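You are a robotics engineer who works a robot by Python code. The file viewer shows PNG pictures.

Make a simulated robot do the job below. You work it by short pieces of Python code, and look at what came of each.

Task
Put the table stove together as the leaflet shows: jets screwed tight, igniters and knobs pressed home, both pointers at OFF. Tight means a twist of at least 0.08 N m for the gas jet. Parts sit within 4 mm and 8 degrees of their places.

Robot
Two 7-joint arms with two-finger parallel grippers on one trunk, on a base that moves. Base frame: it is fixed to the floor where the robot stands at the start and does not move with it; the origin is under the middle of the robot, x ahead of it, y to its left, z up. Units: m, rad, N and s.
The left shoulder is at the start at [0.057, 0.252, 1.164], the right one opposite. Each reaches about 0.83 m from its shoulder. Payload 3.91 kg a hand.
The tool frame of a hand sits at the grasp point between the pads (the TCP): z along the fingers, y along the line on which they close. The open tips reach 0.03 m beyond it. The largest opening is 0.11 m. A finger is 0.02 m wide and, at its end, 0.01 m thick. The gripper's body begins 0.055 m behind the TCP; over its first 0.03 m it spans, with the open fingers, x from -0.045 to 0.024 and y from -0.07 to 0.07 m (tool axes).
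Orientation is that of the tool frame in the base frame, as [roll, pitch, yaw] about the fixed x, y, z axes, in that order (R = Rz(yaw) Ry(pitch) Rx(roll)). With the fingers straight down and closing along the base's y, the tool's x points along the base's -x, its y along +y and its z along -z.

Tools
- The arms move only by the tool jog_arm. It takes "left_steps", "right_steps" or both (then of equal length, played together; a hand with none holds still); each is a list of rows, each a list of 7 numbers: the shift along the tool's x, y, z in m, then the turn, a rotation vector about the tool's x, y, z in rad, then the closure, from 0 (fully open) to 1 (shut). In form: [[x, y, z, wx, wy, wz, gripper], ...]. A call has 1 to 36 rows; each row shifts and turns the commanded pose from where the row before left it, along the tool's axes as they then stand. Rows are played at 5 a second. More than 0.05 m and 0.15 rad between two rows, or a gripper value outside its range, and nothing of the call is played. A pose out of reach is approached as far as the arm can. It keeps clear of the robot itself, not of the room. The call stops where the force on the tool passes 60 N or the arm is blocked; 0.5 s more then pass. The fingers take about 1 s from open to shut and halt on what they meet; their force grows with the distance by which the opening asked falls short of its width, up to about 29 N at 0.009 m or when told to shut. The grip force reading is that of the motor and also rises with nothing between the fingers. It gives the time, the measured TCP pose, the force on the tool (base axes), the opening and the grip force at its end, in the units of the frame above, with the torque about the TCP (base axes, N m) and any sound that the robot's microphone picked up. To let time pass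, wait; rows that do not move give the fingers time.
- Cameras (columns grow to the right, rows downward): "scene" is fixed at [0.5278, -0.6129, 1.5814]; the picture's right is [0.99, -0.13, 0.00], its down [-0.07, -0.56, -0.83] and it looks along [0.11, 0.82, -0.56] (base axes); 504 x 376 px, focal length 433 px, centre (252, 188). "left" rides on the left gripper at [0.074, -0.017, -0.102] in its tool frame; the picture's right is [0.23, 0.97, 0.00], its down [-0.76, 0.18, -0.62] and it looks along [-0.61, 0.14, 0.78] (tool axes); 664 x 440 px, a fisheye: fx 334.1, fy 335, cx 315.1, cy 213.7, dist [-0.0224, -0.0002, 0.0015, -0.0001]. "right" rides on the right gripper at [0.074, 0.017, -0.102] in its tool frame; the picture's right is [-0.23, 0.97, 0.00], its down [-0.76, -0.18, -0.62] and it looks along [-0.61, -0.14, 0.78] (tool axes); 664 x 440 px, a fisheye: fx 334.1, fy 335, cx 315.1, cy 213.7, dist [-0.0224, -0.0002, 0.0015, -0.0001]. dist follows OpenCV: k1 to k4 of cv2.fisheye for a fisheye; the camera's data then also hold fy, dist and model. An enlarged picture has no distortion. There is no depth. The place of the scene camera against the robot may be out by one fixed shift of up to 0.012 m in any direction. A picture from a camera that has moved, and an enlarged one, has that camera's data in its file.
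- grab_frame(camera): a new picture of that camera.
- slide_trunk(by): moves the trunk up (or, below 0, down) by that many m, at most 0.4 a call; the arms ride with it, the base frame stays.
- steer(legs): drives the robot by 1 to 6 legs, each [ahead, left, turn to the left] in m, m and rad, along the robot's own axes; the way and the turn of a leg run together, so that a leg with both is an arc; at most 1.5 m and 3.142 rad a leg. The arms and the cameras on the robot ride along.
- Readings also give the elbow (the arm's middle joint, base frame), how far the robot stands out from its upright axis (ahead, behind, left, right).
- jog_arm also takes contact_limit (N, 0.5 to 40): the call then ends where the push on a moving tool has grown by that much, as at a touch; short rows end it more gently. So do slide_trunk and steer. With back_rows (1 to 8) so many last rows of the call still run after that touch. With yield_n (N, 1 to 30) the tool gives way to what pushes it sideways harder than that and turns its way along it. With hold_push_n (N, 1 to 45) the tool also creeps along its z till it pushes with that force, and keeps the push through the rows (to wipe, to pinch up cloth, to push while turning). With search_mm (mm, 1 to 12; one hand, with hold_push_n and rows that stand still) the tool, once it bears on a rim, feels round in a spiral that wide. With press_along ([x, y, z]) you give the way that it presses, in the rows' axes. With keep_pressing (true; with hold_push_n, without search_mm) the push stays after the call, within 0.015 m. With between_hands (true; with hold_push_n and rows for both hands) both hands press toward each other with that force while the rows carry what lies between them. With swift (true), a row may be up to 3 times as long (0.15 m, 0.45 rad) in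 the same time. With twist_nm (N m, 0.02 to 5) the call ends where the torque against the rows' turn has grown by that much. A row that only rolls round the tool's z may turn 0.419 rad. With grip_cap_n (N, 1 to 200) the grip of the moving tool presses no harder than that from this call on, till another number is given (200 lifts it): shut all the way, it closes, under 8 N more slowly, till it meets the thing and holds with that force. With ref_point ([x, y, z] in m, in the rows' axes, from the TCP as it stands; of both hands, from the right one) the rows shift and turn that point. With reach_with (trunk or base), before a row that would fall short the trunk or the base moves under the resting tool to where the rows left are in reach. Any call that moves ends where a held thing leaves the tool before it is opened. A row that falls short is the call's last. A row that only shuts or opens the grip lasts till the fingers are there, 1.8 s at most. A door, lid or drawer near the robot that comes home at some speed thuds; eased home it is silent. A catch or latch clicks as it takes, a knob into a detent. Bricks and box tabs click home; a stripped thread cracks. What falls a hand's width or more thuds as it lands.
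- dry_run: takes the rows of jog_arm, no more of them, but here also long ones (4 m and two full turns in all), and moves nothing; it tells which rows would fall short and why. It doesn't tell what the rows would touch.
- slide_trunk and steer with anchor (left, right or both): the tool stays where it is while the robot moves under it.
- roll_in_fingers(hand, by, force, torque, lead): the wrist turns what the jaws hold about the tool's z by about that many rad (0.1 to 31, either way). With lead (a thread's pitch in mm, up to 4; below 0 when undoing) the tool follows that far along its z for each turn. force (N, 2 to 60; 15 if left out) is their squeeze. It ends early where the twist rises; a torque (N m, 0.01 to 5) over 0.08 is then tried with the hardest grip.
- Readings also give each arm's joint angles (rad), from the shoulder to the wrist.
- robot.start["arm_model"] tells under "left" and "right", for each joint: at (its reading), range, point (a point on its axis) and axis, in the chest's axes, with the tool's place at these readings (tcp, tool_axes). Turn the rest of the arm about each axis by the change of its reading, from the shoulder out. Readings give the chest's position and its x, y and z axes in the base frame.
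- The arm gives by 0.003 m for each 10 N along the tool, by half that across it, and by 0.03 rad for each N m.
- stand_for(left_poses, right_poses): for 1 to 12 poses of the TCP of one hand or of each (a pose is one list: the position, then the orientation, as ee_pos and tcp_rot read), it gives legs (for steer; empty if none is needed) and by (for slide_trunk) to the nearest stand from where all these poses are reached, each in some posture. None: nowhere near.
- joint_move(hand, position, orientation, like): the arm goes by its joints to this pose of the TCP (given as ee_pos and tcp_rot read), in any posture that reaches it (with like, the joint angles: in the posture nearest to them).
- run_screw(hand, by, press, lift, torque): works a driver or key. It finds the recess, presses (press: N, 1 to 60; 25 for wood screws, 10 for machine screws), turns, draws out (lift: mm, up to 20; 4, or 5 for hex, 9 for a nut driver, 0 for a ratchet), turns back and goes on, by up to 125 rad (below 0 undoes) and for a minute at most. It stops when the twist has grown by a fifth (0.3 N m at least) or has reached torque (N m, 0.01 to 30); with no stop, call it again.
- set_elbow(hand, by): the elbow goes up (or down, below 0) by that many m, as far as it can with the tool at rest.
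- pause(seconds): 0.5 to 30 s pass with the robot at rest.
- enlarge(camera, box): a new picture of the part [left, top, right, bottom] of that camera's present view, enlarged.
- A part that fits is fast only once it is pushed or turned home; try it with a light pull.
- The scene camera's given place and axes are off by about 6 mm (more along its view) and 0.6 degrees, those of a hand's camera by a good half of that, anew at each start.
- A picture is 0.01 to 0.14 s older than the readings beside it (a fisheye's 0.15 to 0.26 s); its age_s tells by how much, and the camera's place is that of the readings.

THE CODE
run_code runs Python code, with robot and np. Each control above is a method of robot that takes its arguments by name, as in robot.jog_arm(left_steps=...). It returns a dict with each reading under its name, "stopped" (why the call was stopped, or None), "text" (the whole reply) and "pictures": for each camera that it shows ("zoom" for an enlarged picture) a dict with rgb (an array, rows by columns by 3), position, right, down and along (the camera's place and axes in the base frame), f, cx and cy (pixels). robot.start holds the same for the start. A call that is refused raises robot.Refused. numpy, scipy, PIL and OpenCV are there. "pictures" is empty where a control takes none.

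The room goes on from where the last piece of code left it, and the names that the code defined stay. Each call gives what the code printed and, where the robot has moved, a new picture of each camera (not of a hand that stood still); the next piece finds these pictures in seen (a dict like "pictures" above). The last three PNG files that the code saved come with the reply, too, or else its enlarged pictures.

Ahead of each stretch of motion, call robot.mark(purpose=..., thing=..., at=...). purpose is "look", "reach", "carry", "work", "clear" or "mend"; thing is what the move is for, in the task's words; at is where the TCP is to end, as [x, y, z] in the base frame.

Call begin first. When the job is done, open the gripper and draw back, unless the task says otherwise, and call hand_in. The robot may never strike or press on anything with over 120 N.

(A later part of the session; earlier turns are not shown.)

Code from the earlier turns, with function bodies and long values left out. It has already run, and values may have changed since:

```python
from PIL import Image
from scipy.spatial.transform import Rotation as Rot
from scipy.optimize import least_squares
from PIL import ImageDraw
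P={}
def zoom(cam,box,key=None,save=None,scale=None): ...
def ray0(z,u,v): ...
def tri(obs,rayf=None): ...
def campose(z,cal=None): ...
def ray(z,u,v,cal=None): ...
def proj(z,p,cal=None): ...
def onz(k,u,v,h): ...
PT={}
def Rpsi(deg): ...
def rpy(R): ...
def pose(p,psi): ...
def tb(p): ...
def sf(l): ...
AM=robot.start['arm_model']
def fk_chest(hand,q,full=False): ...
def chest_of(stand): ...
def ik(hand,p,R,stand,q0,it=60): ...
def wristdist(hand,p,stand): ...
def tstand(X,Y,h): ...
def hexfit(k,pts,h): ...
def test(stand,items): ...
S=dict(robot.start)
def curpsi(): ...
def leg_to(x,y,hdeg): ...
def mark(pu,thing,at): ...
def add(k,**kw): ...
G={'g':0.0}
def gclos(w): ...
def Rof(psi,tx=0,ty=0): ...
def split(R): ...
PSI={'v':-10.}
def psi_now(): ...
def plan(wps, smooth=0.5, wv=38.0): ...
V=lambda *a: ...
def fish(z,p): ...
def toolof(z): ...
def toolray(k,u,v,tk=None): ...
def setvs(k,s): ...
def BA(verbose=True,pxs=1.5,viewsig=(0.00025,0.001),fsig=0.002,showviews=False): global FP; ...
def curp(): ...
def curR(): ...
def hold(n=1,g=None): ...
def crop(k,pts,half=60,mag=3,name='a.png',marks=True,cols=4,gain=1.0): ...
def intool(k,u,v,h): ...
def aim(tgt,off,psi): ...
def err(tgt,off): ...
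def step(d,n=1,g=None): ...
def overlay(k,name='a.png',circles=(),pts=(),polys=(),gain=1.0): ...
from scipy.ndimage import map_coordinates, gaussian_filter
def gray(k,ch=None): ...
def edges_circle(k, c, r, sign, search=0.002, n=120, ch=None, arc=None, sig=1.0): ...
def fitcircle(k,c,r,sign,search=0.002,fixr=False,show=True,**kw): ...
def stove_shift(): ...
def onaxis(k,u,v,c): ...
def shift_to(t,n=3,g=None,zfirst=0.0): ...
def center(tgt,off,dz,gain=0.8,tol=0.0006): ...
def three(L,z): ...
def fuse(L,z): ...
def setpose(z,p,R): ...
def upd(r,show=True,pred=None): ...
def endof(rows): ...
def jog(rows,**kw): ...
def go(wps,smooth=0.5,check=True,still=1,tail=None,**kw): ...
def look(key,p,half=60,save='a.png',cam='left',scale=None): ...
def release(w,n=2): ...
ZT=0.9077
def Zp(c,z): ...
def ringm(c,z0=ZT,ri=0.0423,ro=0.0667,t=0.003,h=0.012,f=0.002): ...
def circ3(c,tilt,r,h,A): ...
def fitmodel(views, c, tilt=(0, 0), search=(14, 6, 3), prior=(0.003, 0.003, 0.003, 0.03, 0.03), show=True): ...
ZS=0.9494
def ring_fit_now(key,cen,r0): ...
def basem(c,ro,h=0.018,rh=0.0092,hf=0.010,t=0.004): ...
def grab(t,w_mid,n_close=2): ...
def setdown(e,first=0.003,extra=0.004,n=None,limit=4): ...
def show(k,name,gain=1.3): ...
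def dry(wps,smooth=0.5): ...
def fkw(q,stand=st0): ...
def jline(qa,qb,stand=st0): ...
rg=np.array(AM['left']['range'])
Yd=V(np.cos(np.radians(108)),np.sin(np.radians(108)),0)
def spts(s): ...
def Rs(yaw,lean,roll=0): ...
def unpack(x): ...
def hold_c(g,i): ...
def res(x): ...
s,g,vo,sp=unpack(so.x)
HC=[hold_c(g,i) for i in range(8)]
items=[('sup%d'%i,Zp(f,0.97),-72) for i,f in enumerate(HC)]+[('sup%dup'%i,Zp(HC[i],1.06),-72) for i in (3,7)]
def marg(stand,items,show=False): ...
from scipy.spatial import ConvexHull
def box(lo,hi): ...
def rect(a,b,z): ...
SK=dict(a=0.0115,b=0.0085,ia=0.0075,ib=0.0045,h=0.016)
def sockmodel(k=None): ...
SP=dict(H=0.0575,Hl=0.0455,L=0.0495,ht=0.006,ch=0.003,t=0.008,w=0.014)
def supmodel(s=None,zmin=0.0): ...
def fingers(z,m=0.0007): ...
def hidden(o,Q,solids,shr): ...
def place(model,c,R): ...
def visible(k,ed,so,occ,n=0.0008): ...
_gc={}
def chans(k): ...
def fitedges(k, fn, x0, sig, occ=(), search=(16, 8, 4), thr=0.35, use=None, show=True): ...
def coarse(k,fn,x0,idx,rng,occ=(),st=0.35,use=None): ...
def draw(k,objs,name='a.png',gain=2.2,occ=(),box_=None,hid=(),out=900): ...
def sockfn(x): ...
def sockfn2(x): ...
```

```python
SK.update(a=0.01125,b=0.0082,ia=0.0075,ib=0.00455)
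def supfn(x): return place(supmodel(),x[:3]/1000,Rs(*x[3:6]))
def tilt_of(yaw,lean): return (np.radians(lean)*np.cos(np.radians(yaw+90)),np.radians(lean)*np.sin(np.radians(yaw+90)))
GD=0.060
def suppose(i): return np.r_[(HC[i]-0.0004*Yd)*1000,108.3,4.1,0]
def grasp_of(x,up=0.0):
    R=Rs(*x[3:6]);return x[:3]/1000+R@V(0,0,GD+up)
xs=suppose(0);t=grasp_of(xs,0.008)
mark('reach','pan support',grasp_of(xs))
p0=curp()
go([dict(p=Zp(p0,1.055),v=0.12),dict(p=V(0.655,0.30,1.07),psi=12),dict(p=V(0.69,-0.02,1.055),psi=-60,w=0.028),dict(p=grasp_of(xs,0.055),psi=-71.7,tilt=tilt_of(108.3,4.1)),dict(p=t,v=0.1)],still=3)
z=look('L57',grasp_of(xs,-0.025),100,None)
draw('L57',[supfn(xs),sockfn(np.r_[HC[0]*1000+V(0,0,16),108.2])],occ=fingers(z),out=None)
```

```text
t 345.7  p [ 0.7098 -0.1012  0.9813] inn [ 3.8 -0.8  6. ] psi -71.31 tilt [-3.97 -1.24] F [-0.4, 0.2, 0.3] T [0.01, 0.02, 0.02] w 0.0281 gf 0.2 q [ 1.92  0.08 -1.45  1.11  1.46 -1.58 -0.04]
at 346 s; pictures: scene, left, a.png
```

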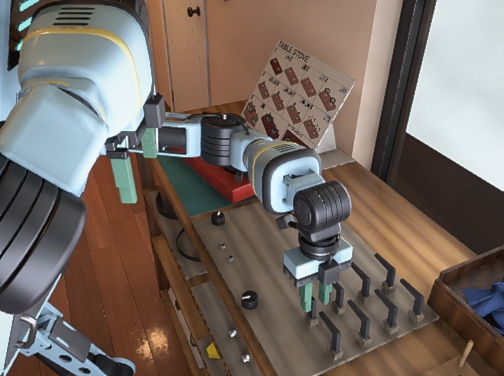

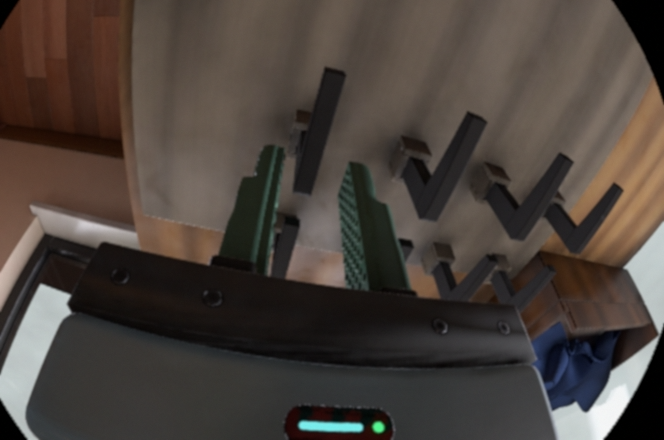

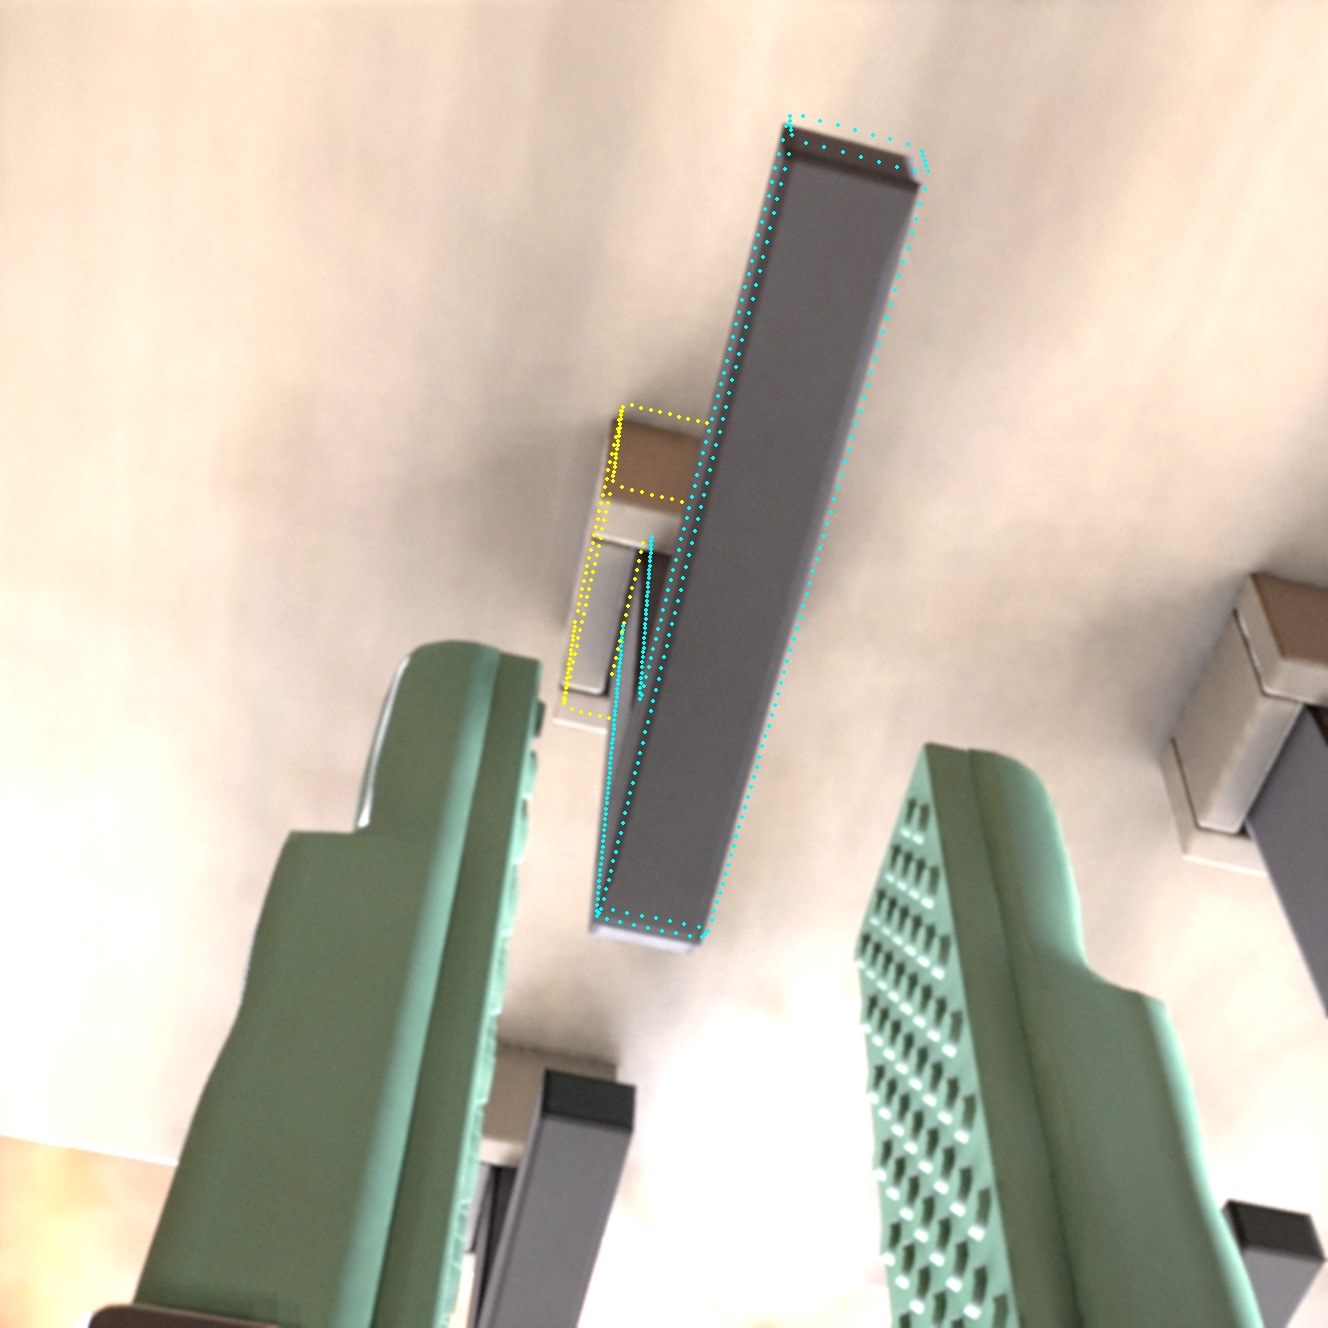

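```python
z=P['L57'];oc=fingers(z)
x=coarse('L57',supfn,xs,(0,1),3,occ=oc+sockfn(np.r_[HC[0]*1000+V(0,0,16),108.2])[1])
x=fitedges('L57',supfn,x,[2,2,1,1.5,0.5,1.5],occ=oc+sockfn(np.r_[x[:2],923.7,108.2])[1],search=(10,6,4))
h=fitedges('L57',sockfn,np.r_[x[:2],923.7,108.2],[2,2,0.5,0.5],occ=oc+supfn(x)[1],search=(10,6,4))
draw('L57',[supfn(x),sockfn(h)],occ=oc,box_=(400,80,1100,1000),out=None)
```

```text
L57 fit [ 707.31 -105.78  907.52  108.23    3.87    0.25] n 316 med px 0.22
L57 fit [ 707.33 -106.08  923.75  108.15] n 124 med px 0.65
at 346 s; pictures: a.png
```

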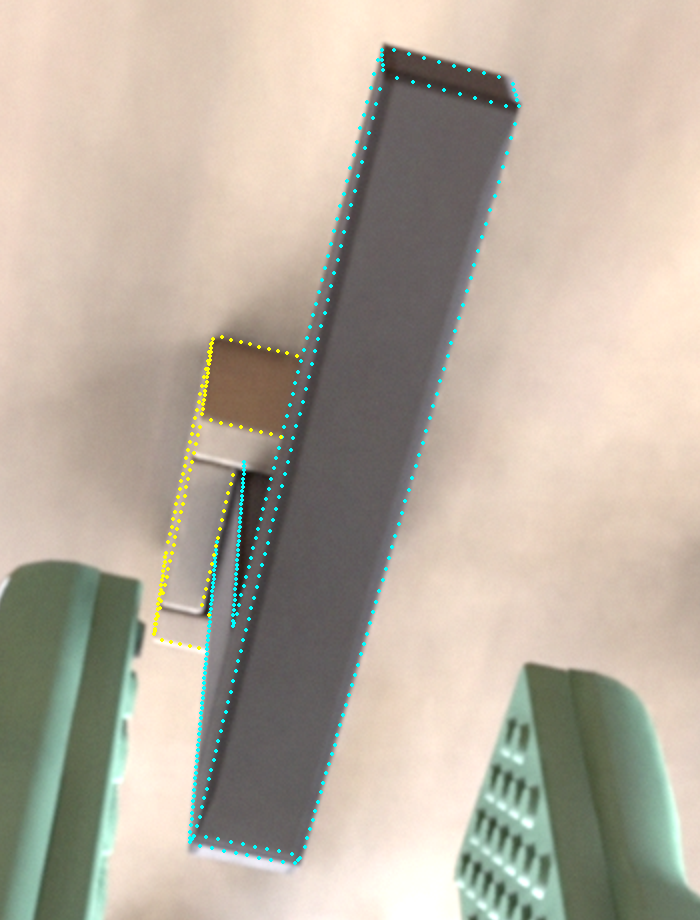

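```python
SP['L']=0.050
def sk(d): return np.array([[0,-d[2],d[1]],[d[2],0,-d[0]],[-d[1],d[0],0]])
Rpl=Rof(-71.7,*tilt_of(108.3,4.1))
CO=dict(R=Rot.from_rotvec(np.radians([-0.45,0,0.4])).as_matrix()@Rpl,P=np.diag(np.radians([0.2,0.3,0.12])**2))
def co_reset(): CO['R']=curR();CO['P']=np.eye(3)*np.radians(0.3)**2
def conv(rows):
    Rm=curR();Rc=CO['R'].copy();out=[]
    for x in rows:
        t=Rc.T@Rm@np.array(x[:3]);out.append([float(a) for a in t]+list(x[3:]));dR=Rot.from_rotvec(x[3:6]).as_matrix();Rm=Rm@dR;Rc=Rc@dR
    return out,Rc
def jog(rows,**kw):
    pred=None if ('hold_push_n' in kw or 'ref_point' in kw) else endof(rows)
    p0=curp();rows,Rc=conv(rows);rot=max(np.abs(np.array(rows)[:,3:6]).max(),0)
    for i in range(0,len(rows),36):
        r=robot.jog_arm(left_steps=rows[i:i+36],**kw);G['g']=rows[i:i+36][-1][6]
        if r['stopped']: break
    upd(r,pred=pred)
    if (r['stopped'] and rot>1e-3) or 'yield_n' in kw: co_reset();return r
    H=[np.eye(3)];zz=[Rot.from_matrix(curR()@Rc.T).as_rotvec()];sg=[np.radians(0.6)]*3
    if pred is not None and not r['stopped'] and np.linalg.norm(pred-p0)>0.08:
        H.append(-sk(pred-p0));zz.append(curp()-pred);sg+=[0.0011]*3
    H=np.vstack(H);zz=np.concatenate(zz);Pm=CO['P']+np.eye(3)*np.radians(0.02)**2
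    K=Pm@H.T@np.linalg.inv(H@Pm@H.T+np.diag(np.array(sg)**2));CO['R']=Rot.from_rotvec(K@zz).as_matrix()@Rc;CO['P']=(np.eye(3)-K@H)@Pm
    if pred is not None and np.linalg.norm(pred-p0)>0.08: print('   meas-cmd deg',np.round(np.degrees(Rot.from_matrix(curR()@CO['R'].T).as_rotvec()),2))
    return r
def rows_to(t,R1,n=3,g=None,fz=None):
    # n rows to position t and orientation R1; sideways part first
    p=curp();R=curR();d=np.array(t)-p;rv=Rot.from_matrix(R1@R.T).as_rotvec();rows=[]
    fx=np.zeros(n);fx[:min(2,n)]=[0.6,0.4] if n>1 else [1];fz=np.ones(n)/n if fz is None else fz
    for i in range(n):
        rows.append([float(a) for a in np.r_[R.T@V(d[0]*fx[i],d[1]*fx[i],d[2]*fz[i]),R.T@rv*fx[i],G['g'] if g is None else g]]);R=Rot.from_rotvec(rv*fx[i]).as_matrix()@R
    return rows
x=fitedges('L57',supfn,x,[2,2,1,1.5,0.5,1.5],occ=oc+sockfn(h)[1],search=(8,4))
t=grasp_of(x)-curR()@V(0,0.0003,0)
jog(rows_to(t,curR(),3,fz=[0.3,0.45,0.25])+hold(1,gclos(0.014))+hold(3,1.0))
z=look('L58',grasp_of(x,-0.025),100,None);oc=fingers(z)
x1=fitedges('L58',supfn,x,[1.5,1.5,1,1.5,0.5,2],occ=oc+sockfn(h)[1],search=(16,8,4))
h1=fitedges('L58',sockfn,h,[1.5,1.5,0.5,0.5],occ=oc+supfn(x1)[1],search=(14,6,4))
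draw('L58',[supfn(x1),sockfn(h1)],occ=oc,box_=(350,0,1100,1100),out=None)
print(curR().T@(x1[:3]/1000-curp()),curR().T@(h1[:3]/1000-curp()))
```

```text
L57 fit [ 707.55 -106.36  907.05  108.23    4.07    0.26] n 324 med px 0.30
t 348.0  p [ 0.7054 -0.1015  0.9661] inn [-1.1  1.2 -1.2] psi -71.28 tilt [-4.06 -1.29] F [0.7, -0.2, 0.2] T [0.0, -0.04, -0.02] w 0.0076 gf 29.3 q [ 1.91  0.09 -1.48  1.14  1.47 -1.54 -0.02]
L58 fit [ 707.67 -107.45  908.1   108.62    4.76   -0.03] n 169 med px 0.51
L58 fit [ 707.92 -106.18  923.76  112.31] n 62 med px 0.42
[-0.002   0.0003  0.0583] [-0.0021  0.0009  0.0426]
at 348 s; pictures: scene, left, a.png
```

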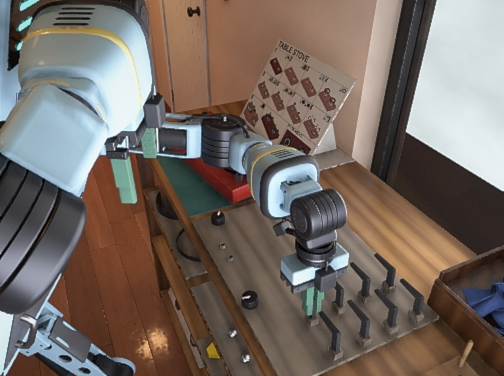

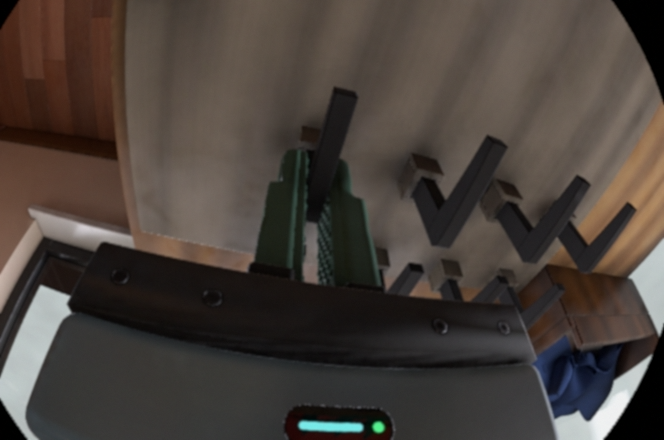

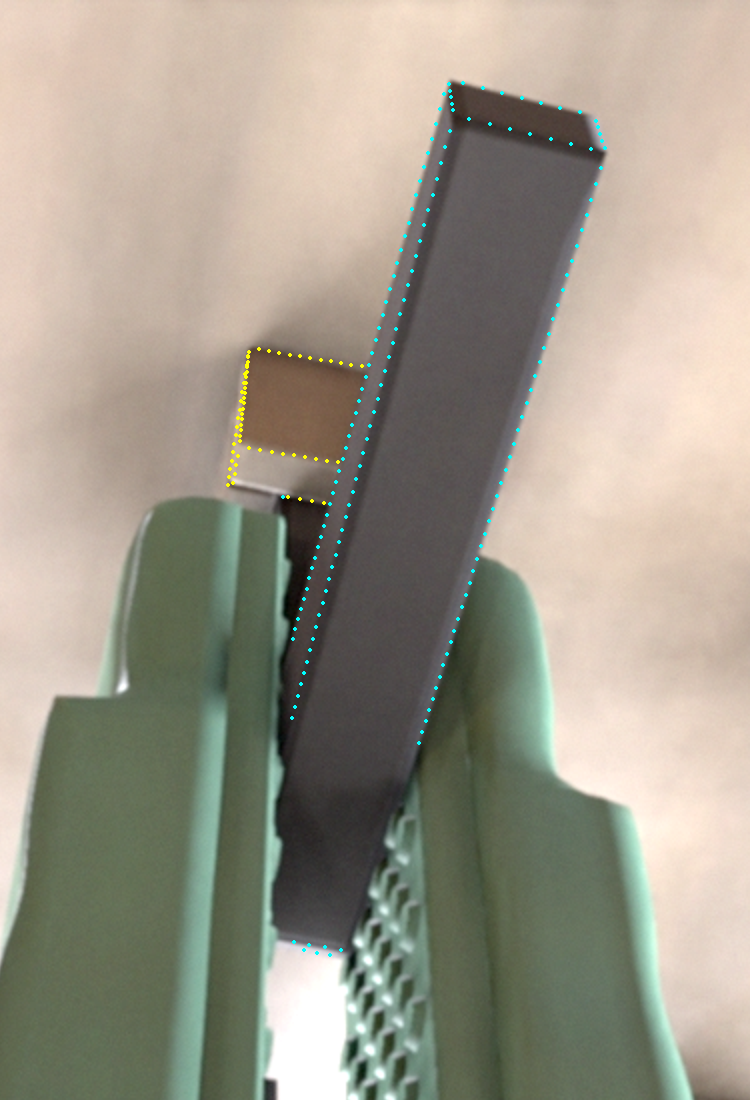

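```python
off=V(-0.0012,0.0003,0.0586)     # foot bottom centre in tool frame
ZK=0.9654
def carry_sup(name,psi,off,via,hover=0.009):
    tgt=Zp(PT[name],ZK+hover);hov=aim(tgt,off,psi);p0=curp()
    mark('carry','pan support',aim(Zp(PT[name],ZS),off,psi))
    up=V(0,0,1)+Yd*0.035
    w=[dict(p=p0+up*0.020,v=0.05),dict(p=p0+up*0.020+V(0,0,0.055),v=0.16)]
    ps0=psi_now();pts=[w[-1]['p']]+via+[Zp(hov,1.078)];Ls=np.cumsum([np.linalg.norm(pts[i+1]-pts[i]) for i in range(len(pts)-1)])
    for p,l in zip(pts[1:],Ls): w.append(dict(p=p,psi=ps0+(psi-ps0)*l/Ls[-1],tilt=(0,0)))
    w+=[dict(p=hov,v=0.09)]
    return go(w,still=3)
carry_sup('hS_fl',-195.65,off,[V(0.67,0.05,1.075),V(0.60,0.30,1.08)])
z=look('L59',curp()+curR()@V(0.008,0,0.05),70,None);oc=fingers(z)
def held(off,dp=0): return np.r_[(curp()+curR()@off)*1000,Rot.from_matrix(curR()@np.diag([1,-1,-1.])).as_euler('ZYX',degrees=True)+[0,dp,0]]
draw('L59',[supfn(held(off)),sockfn(np.r_[PT['hS_fl']*1000,164.35])],occ=oc,out=None,gain=2.5)
zoom('scene',[190,120,253,167],'S27','b.png');
```

```text
t 353.9  p [0.5602 0.4346 1.0334] inn [ 1.3 -0.9  0.4] psi 164.47 tilt [-0.24 -0.17] F [0.1, -0.5, -0.8] T [0.0, 0.0, 0.0] w 0.0076 gf 29.0 q [ 1.88  1.69 -1.3   2.1   1.67 -1.71 -2.81]
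   meas-cmd deg [-0.03 -0.17  0.19]
at 354 s; pictures: scene, left, a.png, b.png
```

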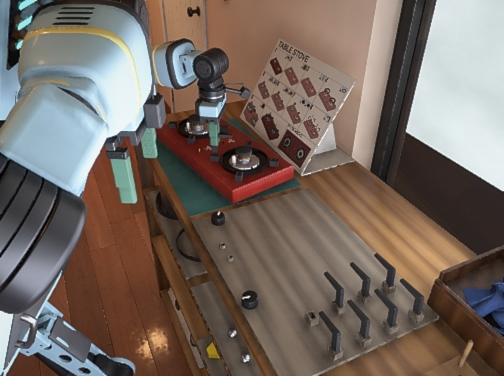

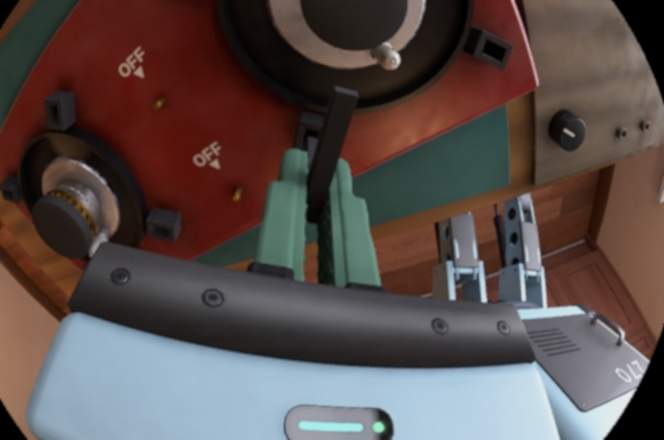

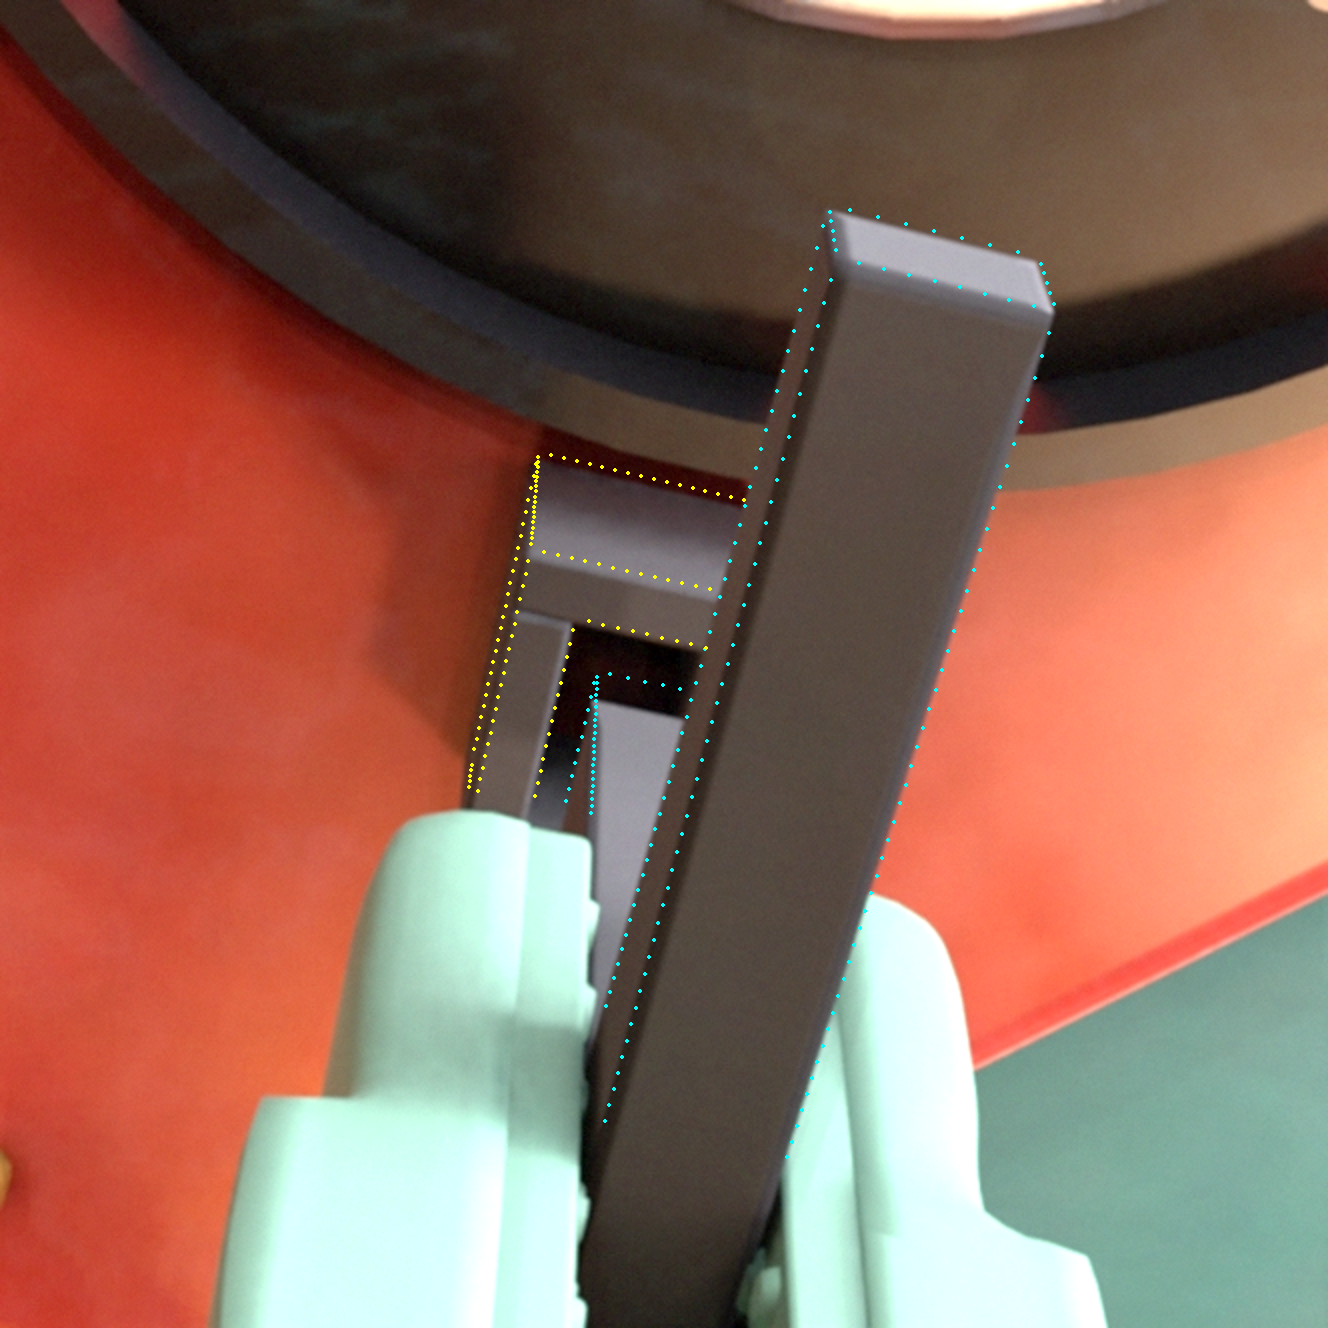

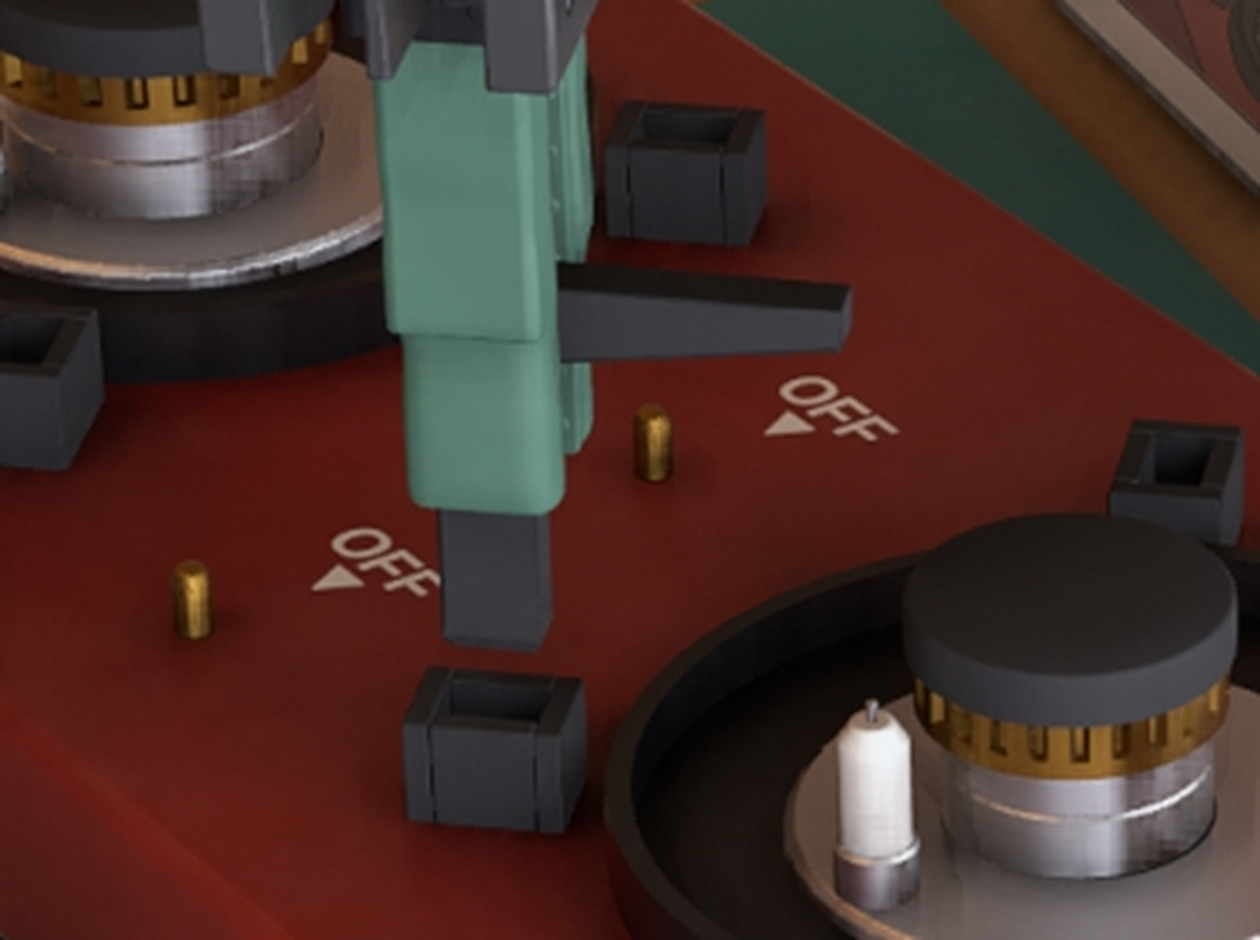

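```python
def supfn(x): return place(supmodel(zmin=0.002),x[:3]/1000,Rs(*x[3:6]))
def rel(k,off,name,yaw,dp=0,show=True):
    z=P[k];oc=fingers(z);x0=held(off,dp)
    x=fitedges(k,supfn,x0,[1,1,0.3,0.5,0.7,0.5],occ=oc,search=(20,10,5),show=show)
    h0=np.r_[PT[name]*1000,yaw];o2=oc+supfn(x)[1]
    h=coarse(k,sockfn,h0,(0,1),3,occ=o2)
    h=fitedges(k,sockfn,h,[2,2,0.1,0.15],occ=o2,search=(12,7,4),show=show)
    print('foot in tool',np.round(curR().T@(x[:3]-curp()*1000),2),'foot-socket',np.round(x[:3]-h[:3],2),'in socket axes',np.round(Rs(x[3],0).T@(x[:3]-h[:3]),2),'yaw err %.2f'%((x[3]-h[3])%360-180),'lean,roll',np.round(x[4:6],2))
    return x,h,oc
x,h,oc=rel('L59',off,'hS_fl',164.35)
draw('L59',[supfn(x),sockfn(h)],occ=oc,out=None,gain=2.5,box_=(400,150,1150,1200))
z=P['L59'];fs=[f for f in fingers(z)]
hs=fitedges('S27',sockfn,coarse('S27',sockfn,h,(0,2),4),[2,0.05,2,0.3],search=(8,5,3))
xs_=fitedges('S27',supfn,x+np.r_[hs[:3]-h[:3],0,0,0],[2,0.05,2,0.3,1,0.3],occ=fs,search=(12,6,3))
print('scene foot-socket',np.round(xs_[:3]-hs[:3],2))
draw('S27',[supfn(xs_),sockfn(hs)],'b.png',occ=fs,out=None,gain=2.0,box_=(350,220,900,860))
```

```text
L59 fit [558.46 434.64 975.22 -15.65   0.42  -0.27] n 189 med px 0.25
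L59 fit [557.25 435.76 965.32 163.9 ] n 118 med px 0.66
foot in tool [-1.93  0.22 58.13] foot-socket [ 1.21 -1.12  9.89] in socket axes [ 1.47 -0.75  9.89] yaw err 0.45 lean,roll [ 0.42 -0.27]
S27 fit [557.48 435.76 965.33 164.07] n 236 med px 0.44
S27 fit [558.78 434.64 974.61 -15.39  -0.19  -0.98] n 246 med px 0.42
scene foot-socket [ 1.3  -1.12  9.28]
at 354 s; pictures: a.png, b.png
```

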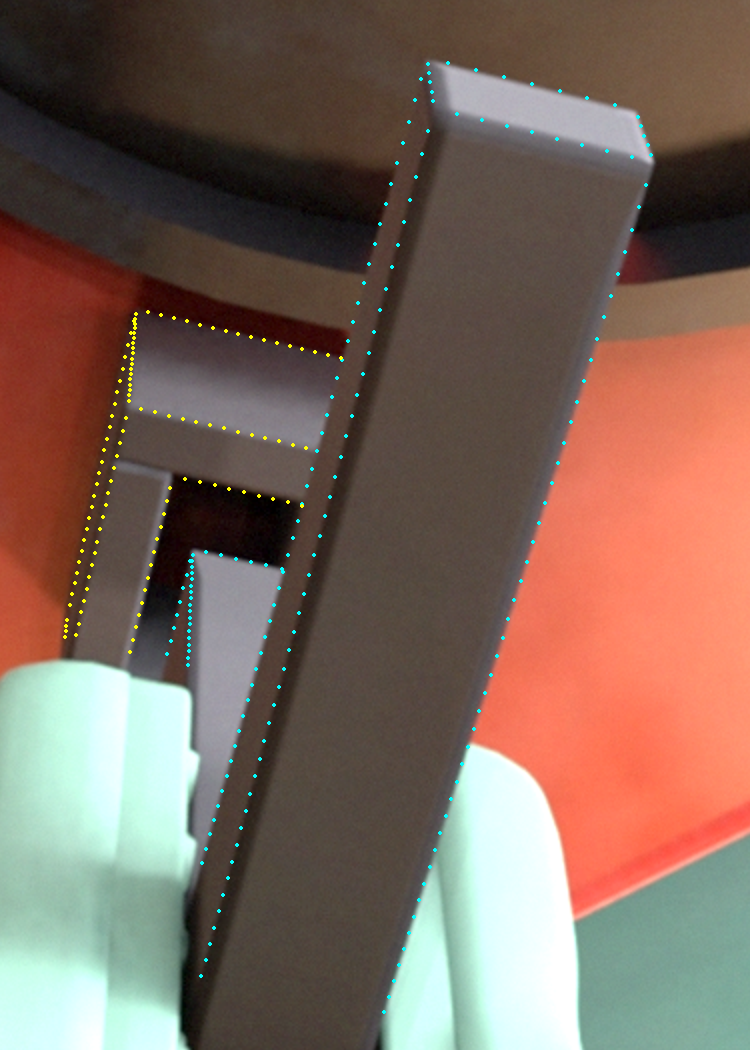

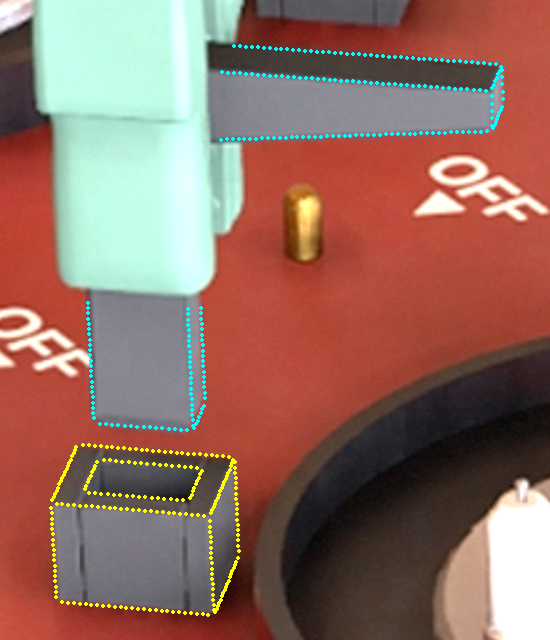

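```python
def insert(x,h,limit=8):
    global off
    off=curR().T@(x[:3]/1000-curp())
    e=(x[:3]-h[:3])/1000+V(0,0,0.016)
    r=setdown(e,first=0.003,extra=0.004,n=7,limit=limit)
    f=curp()+curR()@off;print('foot above floor mm %.1f'%((f[2]-ZS)*1000),'xy off',np.round((f[:2]*1000-h[:2]),1));return f[2]-ZS
insert(x,h)
zoom('scene',[190,120,253,167],'S28',None);draw('S28',[],'a.png',gain=1.6,box_=(300,250,1000,900))
```

```text
t 356.6 STOP p [0.5588 0.4363 1.0076] inn None psi 164.45 tilt [-0.21 -0.26] F [0.3, -0.2, 0.3] T [-0.03, 0.03, -0.01] w 0.0076 gf 28.8 q [ 1.83  1.7  -1.34  2.11  1.63 -1.62 -2.82]
    stopped in row 8 (left hand): the force on the tool changed by as much as was asked; the commanded pose now lies on the row's line, as far along as the tool got
foot above floor mm 0.1 xy off [-0.1  0.7]
at 357 s; pictures: scene, left, a.png
```

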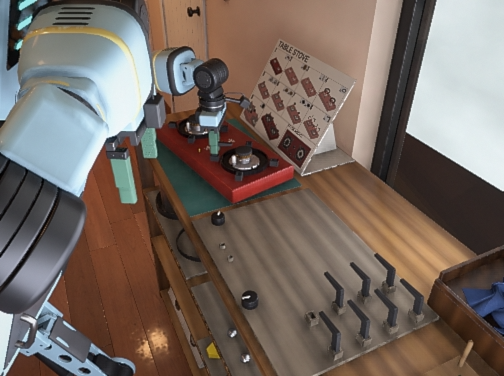

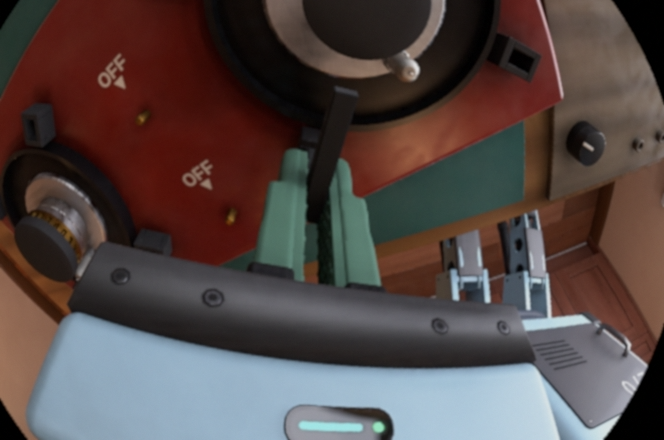

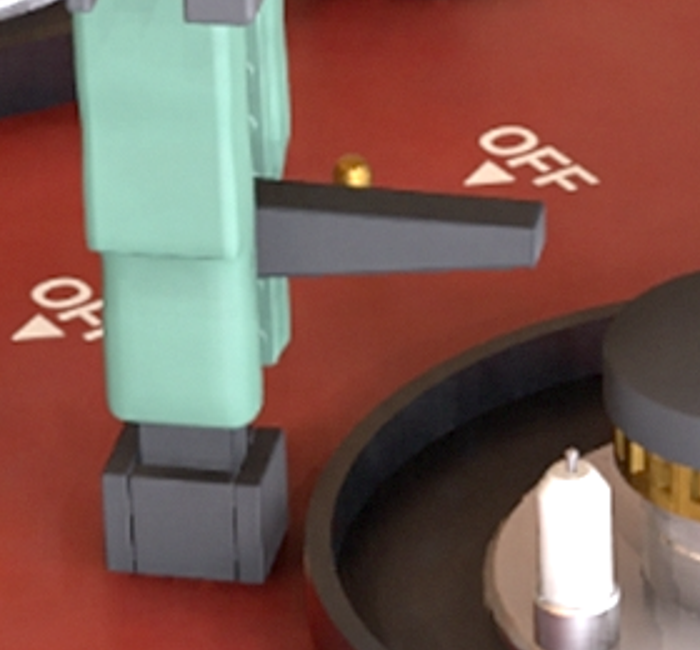

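```python
mark('clear','pan support',curp()+V(0,0,0.06))
release(0.028,2)
p0=curp()
go([dict(p=Zp(p0,1.05),v=0.12),dict(p=V(0.562,0.425,1.075),psi=-188)],still=0)
mark('reach','pan support',grasp_of(suppose(4)))
st1=tstand(0.19,-0.135,-16);h0=S['robot x, y, heading'][2]
r=robot.steer(legs=[leg_to(*st1)]);upd(r)
dh=S['robot x, y, heading'][2]-h0;print(S['robot x, y, heading'],st1,S['stands out'],S['right_ee_pos'])
CO['R']=Rot.from_rotvec([0,0,dh]).as_matrix()@CO['R'];CO['P']=CO['P']+np.eye(3)*np.radians(0.25)**2;PSI['v']+=np.degrees(dh)
print(np.degrees(Rot.from_matrix(curR()@CO['R'].T).as_rotvec()))
```

```text
t 357.3  p [0.5588 0.4363 1.0076] inn [ 0. -0.  0.] psi 164.45 tilt [-0.22 -0.26] F [0.2, -0.8, 0.0] T [0.01, 0.02, 0.01] w 0.0279 gf 0.1 q [ 1.83  1.7  -1.34  2.11  1.63 -1.62 -2.82]
t 358.9  p [0.5607 0.4246 1.0747] inn [-1.7 -0.5 -0.4] psi 171.60 tilt [-0.21 -0.14] F [0.2, 0.3, 0.8] T [0.03, -0.01, 0.01] w 0.0279 gf 0.1 q [ 1.9   1.64 -1.18  2.09  1.73 -1.83 -2.64]
t 360.6  p [0.6793 0.2962 1.0747] inn None psi 166.20 tilt [-0.21 -0.05] F [0.4, -0.4, 0.3] T [0.02, 0.04, -0.01] w 0.0279 gf 0.1 q [ 1.9   1.64 -1.18  2.08  1.73 -1.83 -2.64]
[0.2231, -0.0718, -0.277] (np.float64(0.22241803233669707), np.float64(-0.06967940076860574), -16) [0.439, 0.28, 0.651, 0.387] [0.5036, -0.1799, 1.2619]
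[-0.0076  0.0012 -0.1864]
at 361 s; pictures: scene, right, left
```

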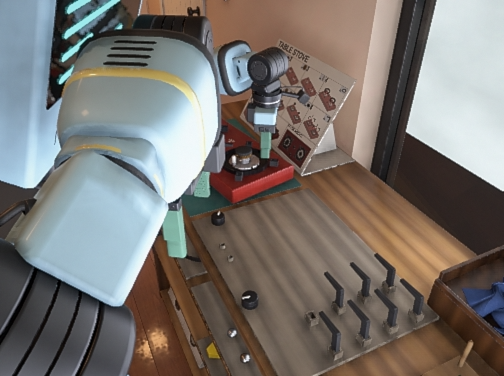

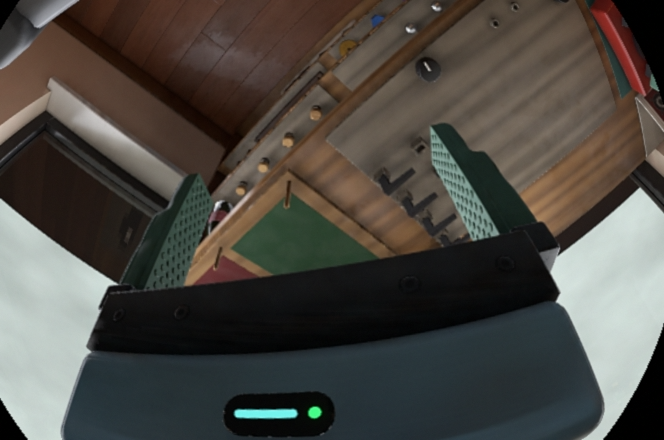

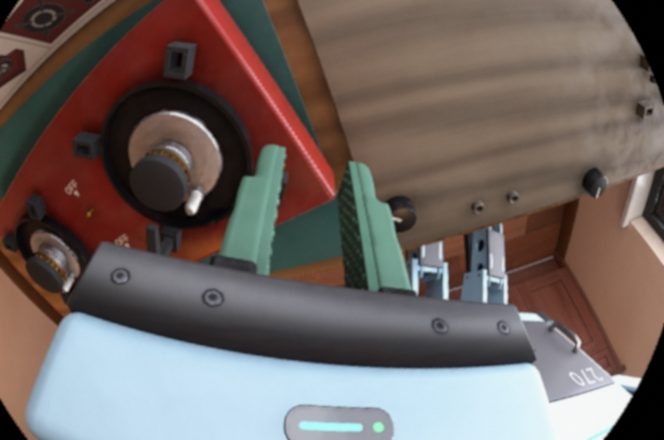

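```python
st1=(0.2231,-0.0718,-15.87)
z=look('L60',Zp(PT['hS_br'],0.96),40,None)
hh=fitedges('L60',sockfn,coarse('L60',sockfn,np.r_[PT['hS_br']*1000,-15.65],(0,1),5),[2,2,0.5,1],search=(16,8,4));print(hh[:3]-PT['hS_br']*1000)
DH=V(0,-0.0012,0)
def suppose(i): return np.r_[(HC[i]+DH-0.0004*Yd)*1000,108.3,4.1,0]
def reach_sup(i,via,lift=None):
    xs=suppose(i);mark('reach','pan support',grasp_of(xs));p0=curp();w=[]
    if lift: w.append(dict(p=Zp(p0,lift),v=0.12))
    pts=[w[-1]['p'] if w else p0]+via+[grasp_of(xs,0.065)];Ls=np.cumsum([np.linalg.norm(pts[j+1]-pts[j]) for j in range(len(pts)-1)]);ps0=psi_now()
    for p,l in zip(pts[1:],Ls): w.append(dict(p=p,psi=ps0+(-71.7-ps0)*l/Ls[-1],w=0.028))
    w[-1]['tilt']=tilt_of(108.3,4.1)
    w.append(dict(p=grasp_of(xs,0.010),v=0.1))
    go(w,still=3)
    k='P%d'%i;z=look(k,grasp_of(xs,-0.025),100,None);oc=fingers(z);h0=np.r_[xs[:2],923.7,108.2]
    x=coarse(k,supfn,xs,(0,1),4,occ=oc+sockfn(h0)[1])
    x=fitedges(k,supfn,x,[2,2,1,1.5,0.4,1.5],occ=oc+sockfn(np.r_[x[:2],923.7,108.2])[1],search=(10,6,4))
    print('vs expected',np.round(x-xs,1))
    draw(k,[supfn(x)],'a.png',occ=oc+sockfn(np.r_[x[:2],923.7,108.2])[1],box_=(350,0,1100,1100),out=450)
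    return x
x=reach_sup(1,[V(0.73,0.08,1.06)])
```

```text
L60 fit [720.36 386.83 965.76 -16.7 ] n 236 med px 1.26
[ 2.5996 -3.3445  0.4575]
t 365.6  p [ 0.7632 -0.0819  0.9764] inn [-1.5  0.3 -1.2] psi -71.83 tilt [-3.81 -1.14] F [-0.7, -0.6, 0.7] T [-0.01, 0.01, 0.0] w 0.0279 gf 0.1 q [ 1.82  0.57 -1.36  1.69  1.44 -1.64  0.12]
   meas-cmd deg [-0.04  0.05 -0.17]
P1 fit [766.63 -86.58 907.06 108.34   3.39   0.39] n 314 med px 0.30
vs expected [ 0.4  0.4 -0.6  0.  -0.7  0.4]
at 366 s; pictures: scene, left, a.png
```

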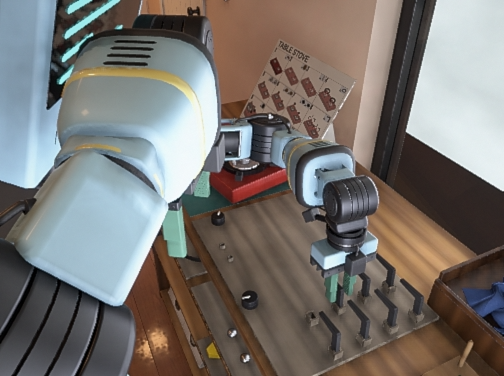

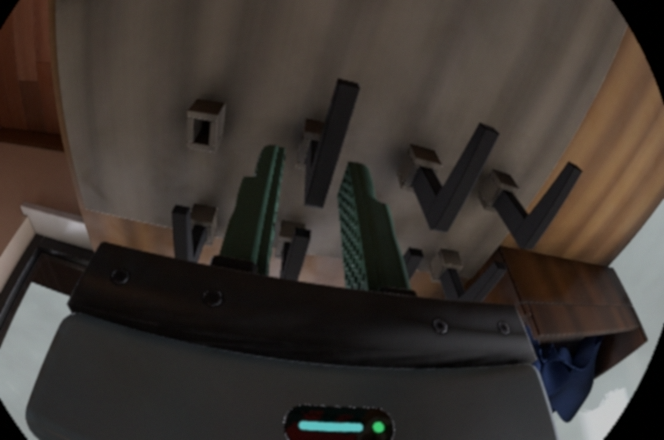

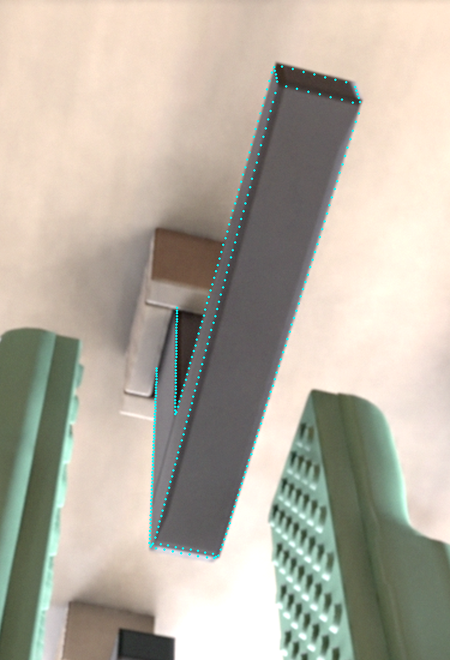

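```python
YAW=dict(bl=74.35,fl=164.35,fr=-105.65,br=-15.65)
def pick_carry(x,name,via,psi=None):
    global off
    t=grasp_of(x)-curR()@V(0,0.0003,0)
    jog(rows_to(t,curR(),3,fz=[0.3,0.45,0.25])+hold(1,gclos(0.014))+hold(2,1.0))
    if not(0.0065<S['left_gripper_width']<0.0088) or np.linalg.norm(S['left_ft_force'])>8: raise RuntimeError('grip odd')
    off=curR().T@(x[:3]/1000-curp());off[1]=0.0003;off[2]=0.5*(off[2]+(curp()[2]-ZT)/np.cos(np.radians(4)));print('off',off)
    ya=YAW[name[-2:]]
    carry_sup(name,ya if psi is None else psi,off,via,hover=0.008)
    k='C'+name;look(k,curp()+curR()@V(0.008,0,0.05),70,None)
    x,h,oc=rel(k,off,name,ya)
    draw(k,[supfn(x),sockfn(h)],occ=oc,out=600,gain=2.5,box_=(350,150,1150,1150))
    return x,h
x,h=pick_carry(x,'hL_bl',[V(0.725,0.12,1.075),V(0.63,0.45,1.083)])
```

```text
t 367.5  p [ 0.7656 -0.0832  0.968 ] inn [ 0.  -0.   1.6] psi -71.79 tilt [-3.81 -1.15] F [0.1, 0.7, 0.8] T [-0.02, -0.01, -0.02] w 0.0076 gf 29.3 q [ 1.81  0.56 -1.36  1.67  1.43 -1.63  0.11]
off [0.0007 0.0003 0.0607]
t 374.2  p [0.5399 0.7137 1.0326] inn [-0.2  0.2 -1.5] psi 74.44 tilt [-0.06 -0.18] F [-0.3, 0.5, -0.5] T [0.0, 0.02, 0.01] w 0.0076 gf 29.5 q [ 1.75  1.98 -1.34  0.96  1.64 -1.64  0.57]
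   meas-cmd deg [-0.03 -0.09 -0.04]
ChL_bl fit [ 540.18  713.85  972.03 -105.53    0.95    0.37] n 206 med px 0.42
ChL_bl fit [538.83 712.76 965.35  74.44] n 128 med px 0.94
foot in tool [-0.24 -0.01 60.61] foot-socket [1.34 1.09 6.68] in socket axes [-1.41  1.    6.68] yaw err 0.03 lean,roll [0.95 0.37]
at 374 s; pictures: scene, left, a.png
```

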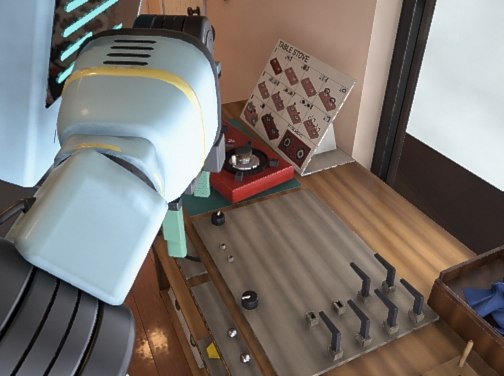

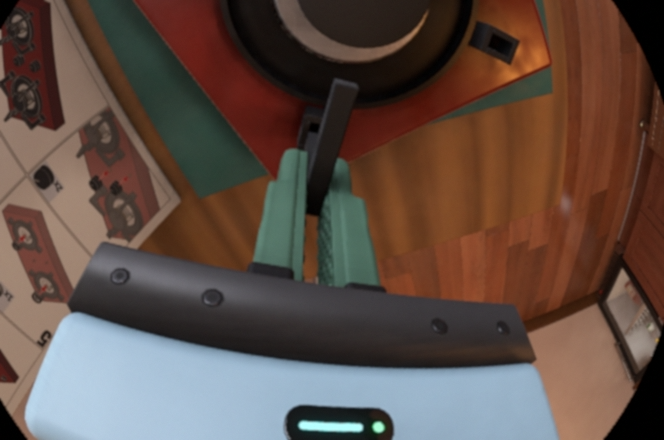

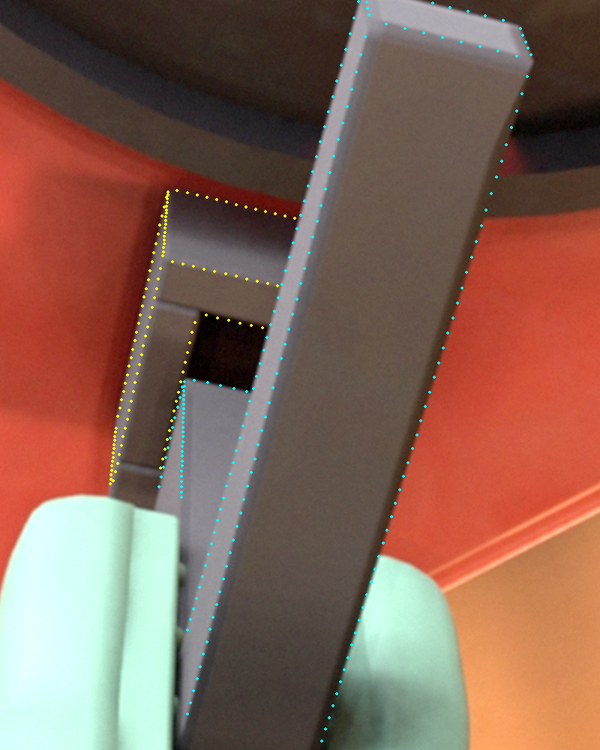

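```python
def finish(x,h):
    d=insert(x,h)
    if not(-0.0025<d<0.002): raise RuntimeError('not down')
    mark('clear','pan support',curp()+V(0,0,0.05))
    release(0.028,2)
finish(x,h)
x=reach_sup(2,[V(0.63,0.50,1.07),V(0.77,0.12,1.06)],lift=1.052)
```

```text
t 376.6 STOP p [0.5398 0.7126 1.0101] inn None psi 74.39 tilt [-0.02 -0.17] F [0.2, 0.2, 1.1] T [0.02, 0.02, -0.01] w 0.0076 gf 29.4 q [ 1.78  1.99 -1.44  0.99  1.66 -1.58  0.58]
    stopped in row 8 (left hand): the force on the tool changed by as much as was asked; the commanded pose now lies on the row's line, as far along as the tool got
foot above floor mm 0.1 xy off [1.3 0. ]
t 377.3  p [0.5387 0.7127 1.01  ] inn [-1.7  0.1 -0. ] psi 74.44 tilt [ 0.01 -0.16] F [0.0, -0.1, -0.3] T [0.0, 0.01, 0.0] w 0.0276 gf 0.1 q [ 1.78  2.   -1.44  0.99  1.66 -1.58  0.58]
t 383.6  p [ 0.8228 -0.0646  0.9785] inn [-0.5 -1.6  1. ] psi -71.73 tilt [-4.17 -1.08] F [-0.8, -0.2, -0.5] T [0.02, 0.0, 0.0] w 0.0276 gf 0.1 q [ 1.82  0.55 -1.31  1.46  1.42 -1.65 -0.09]
   meas-cmd deg [-0.2   0.17 -0.04]
P2 fit [824.68 -67.85 906.74 108.32   3.73   0.3 ] n 317 med px 0.30
vs expected [-0.1 -0.1 -1.   0.  -0.4  0.3]
at 384 s; pictures: scene, left, a.png
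```

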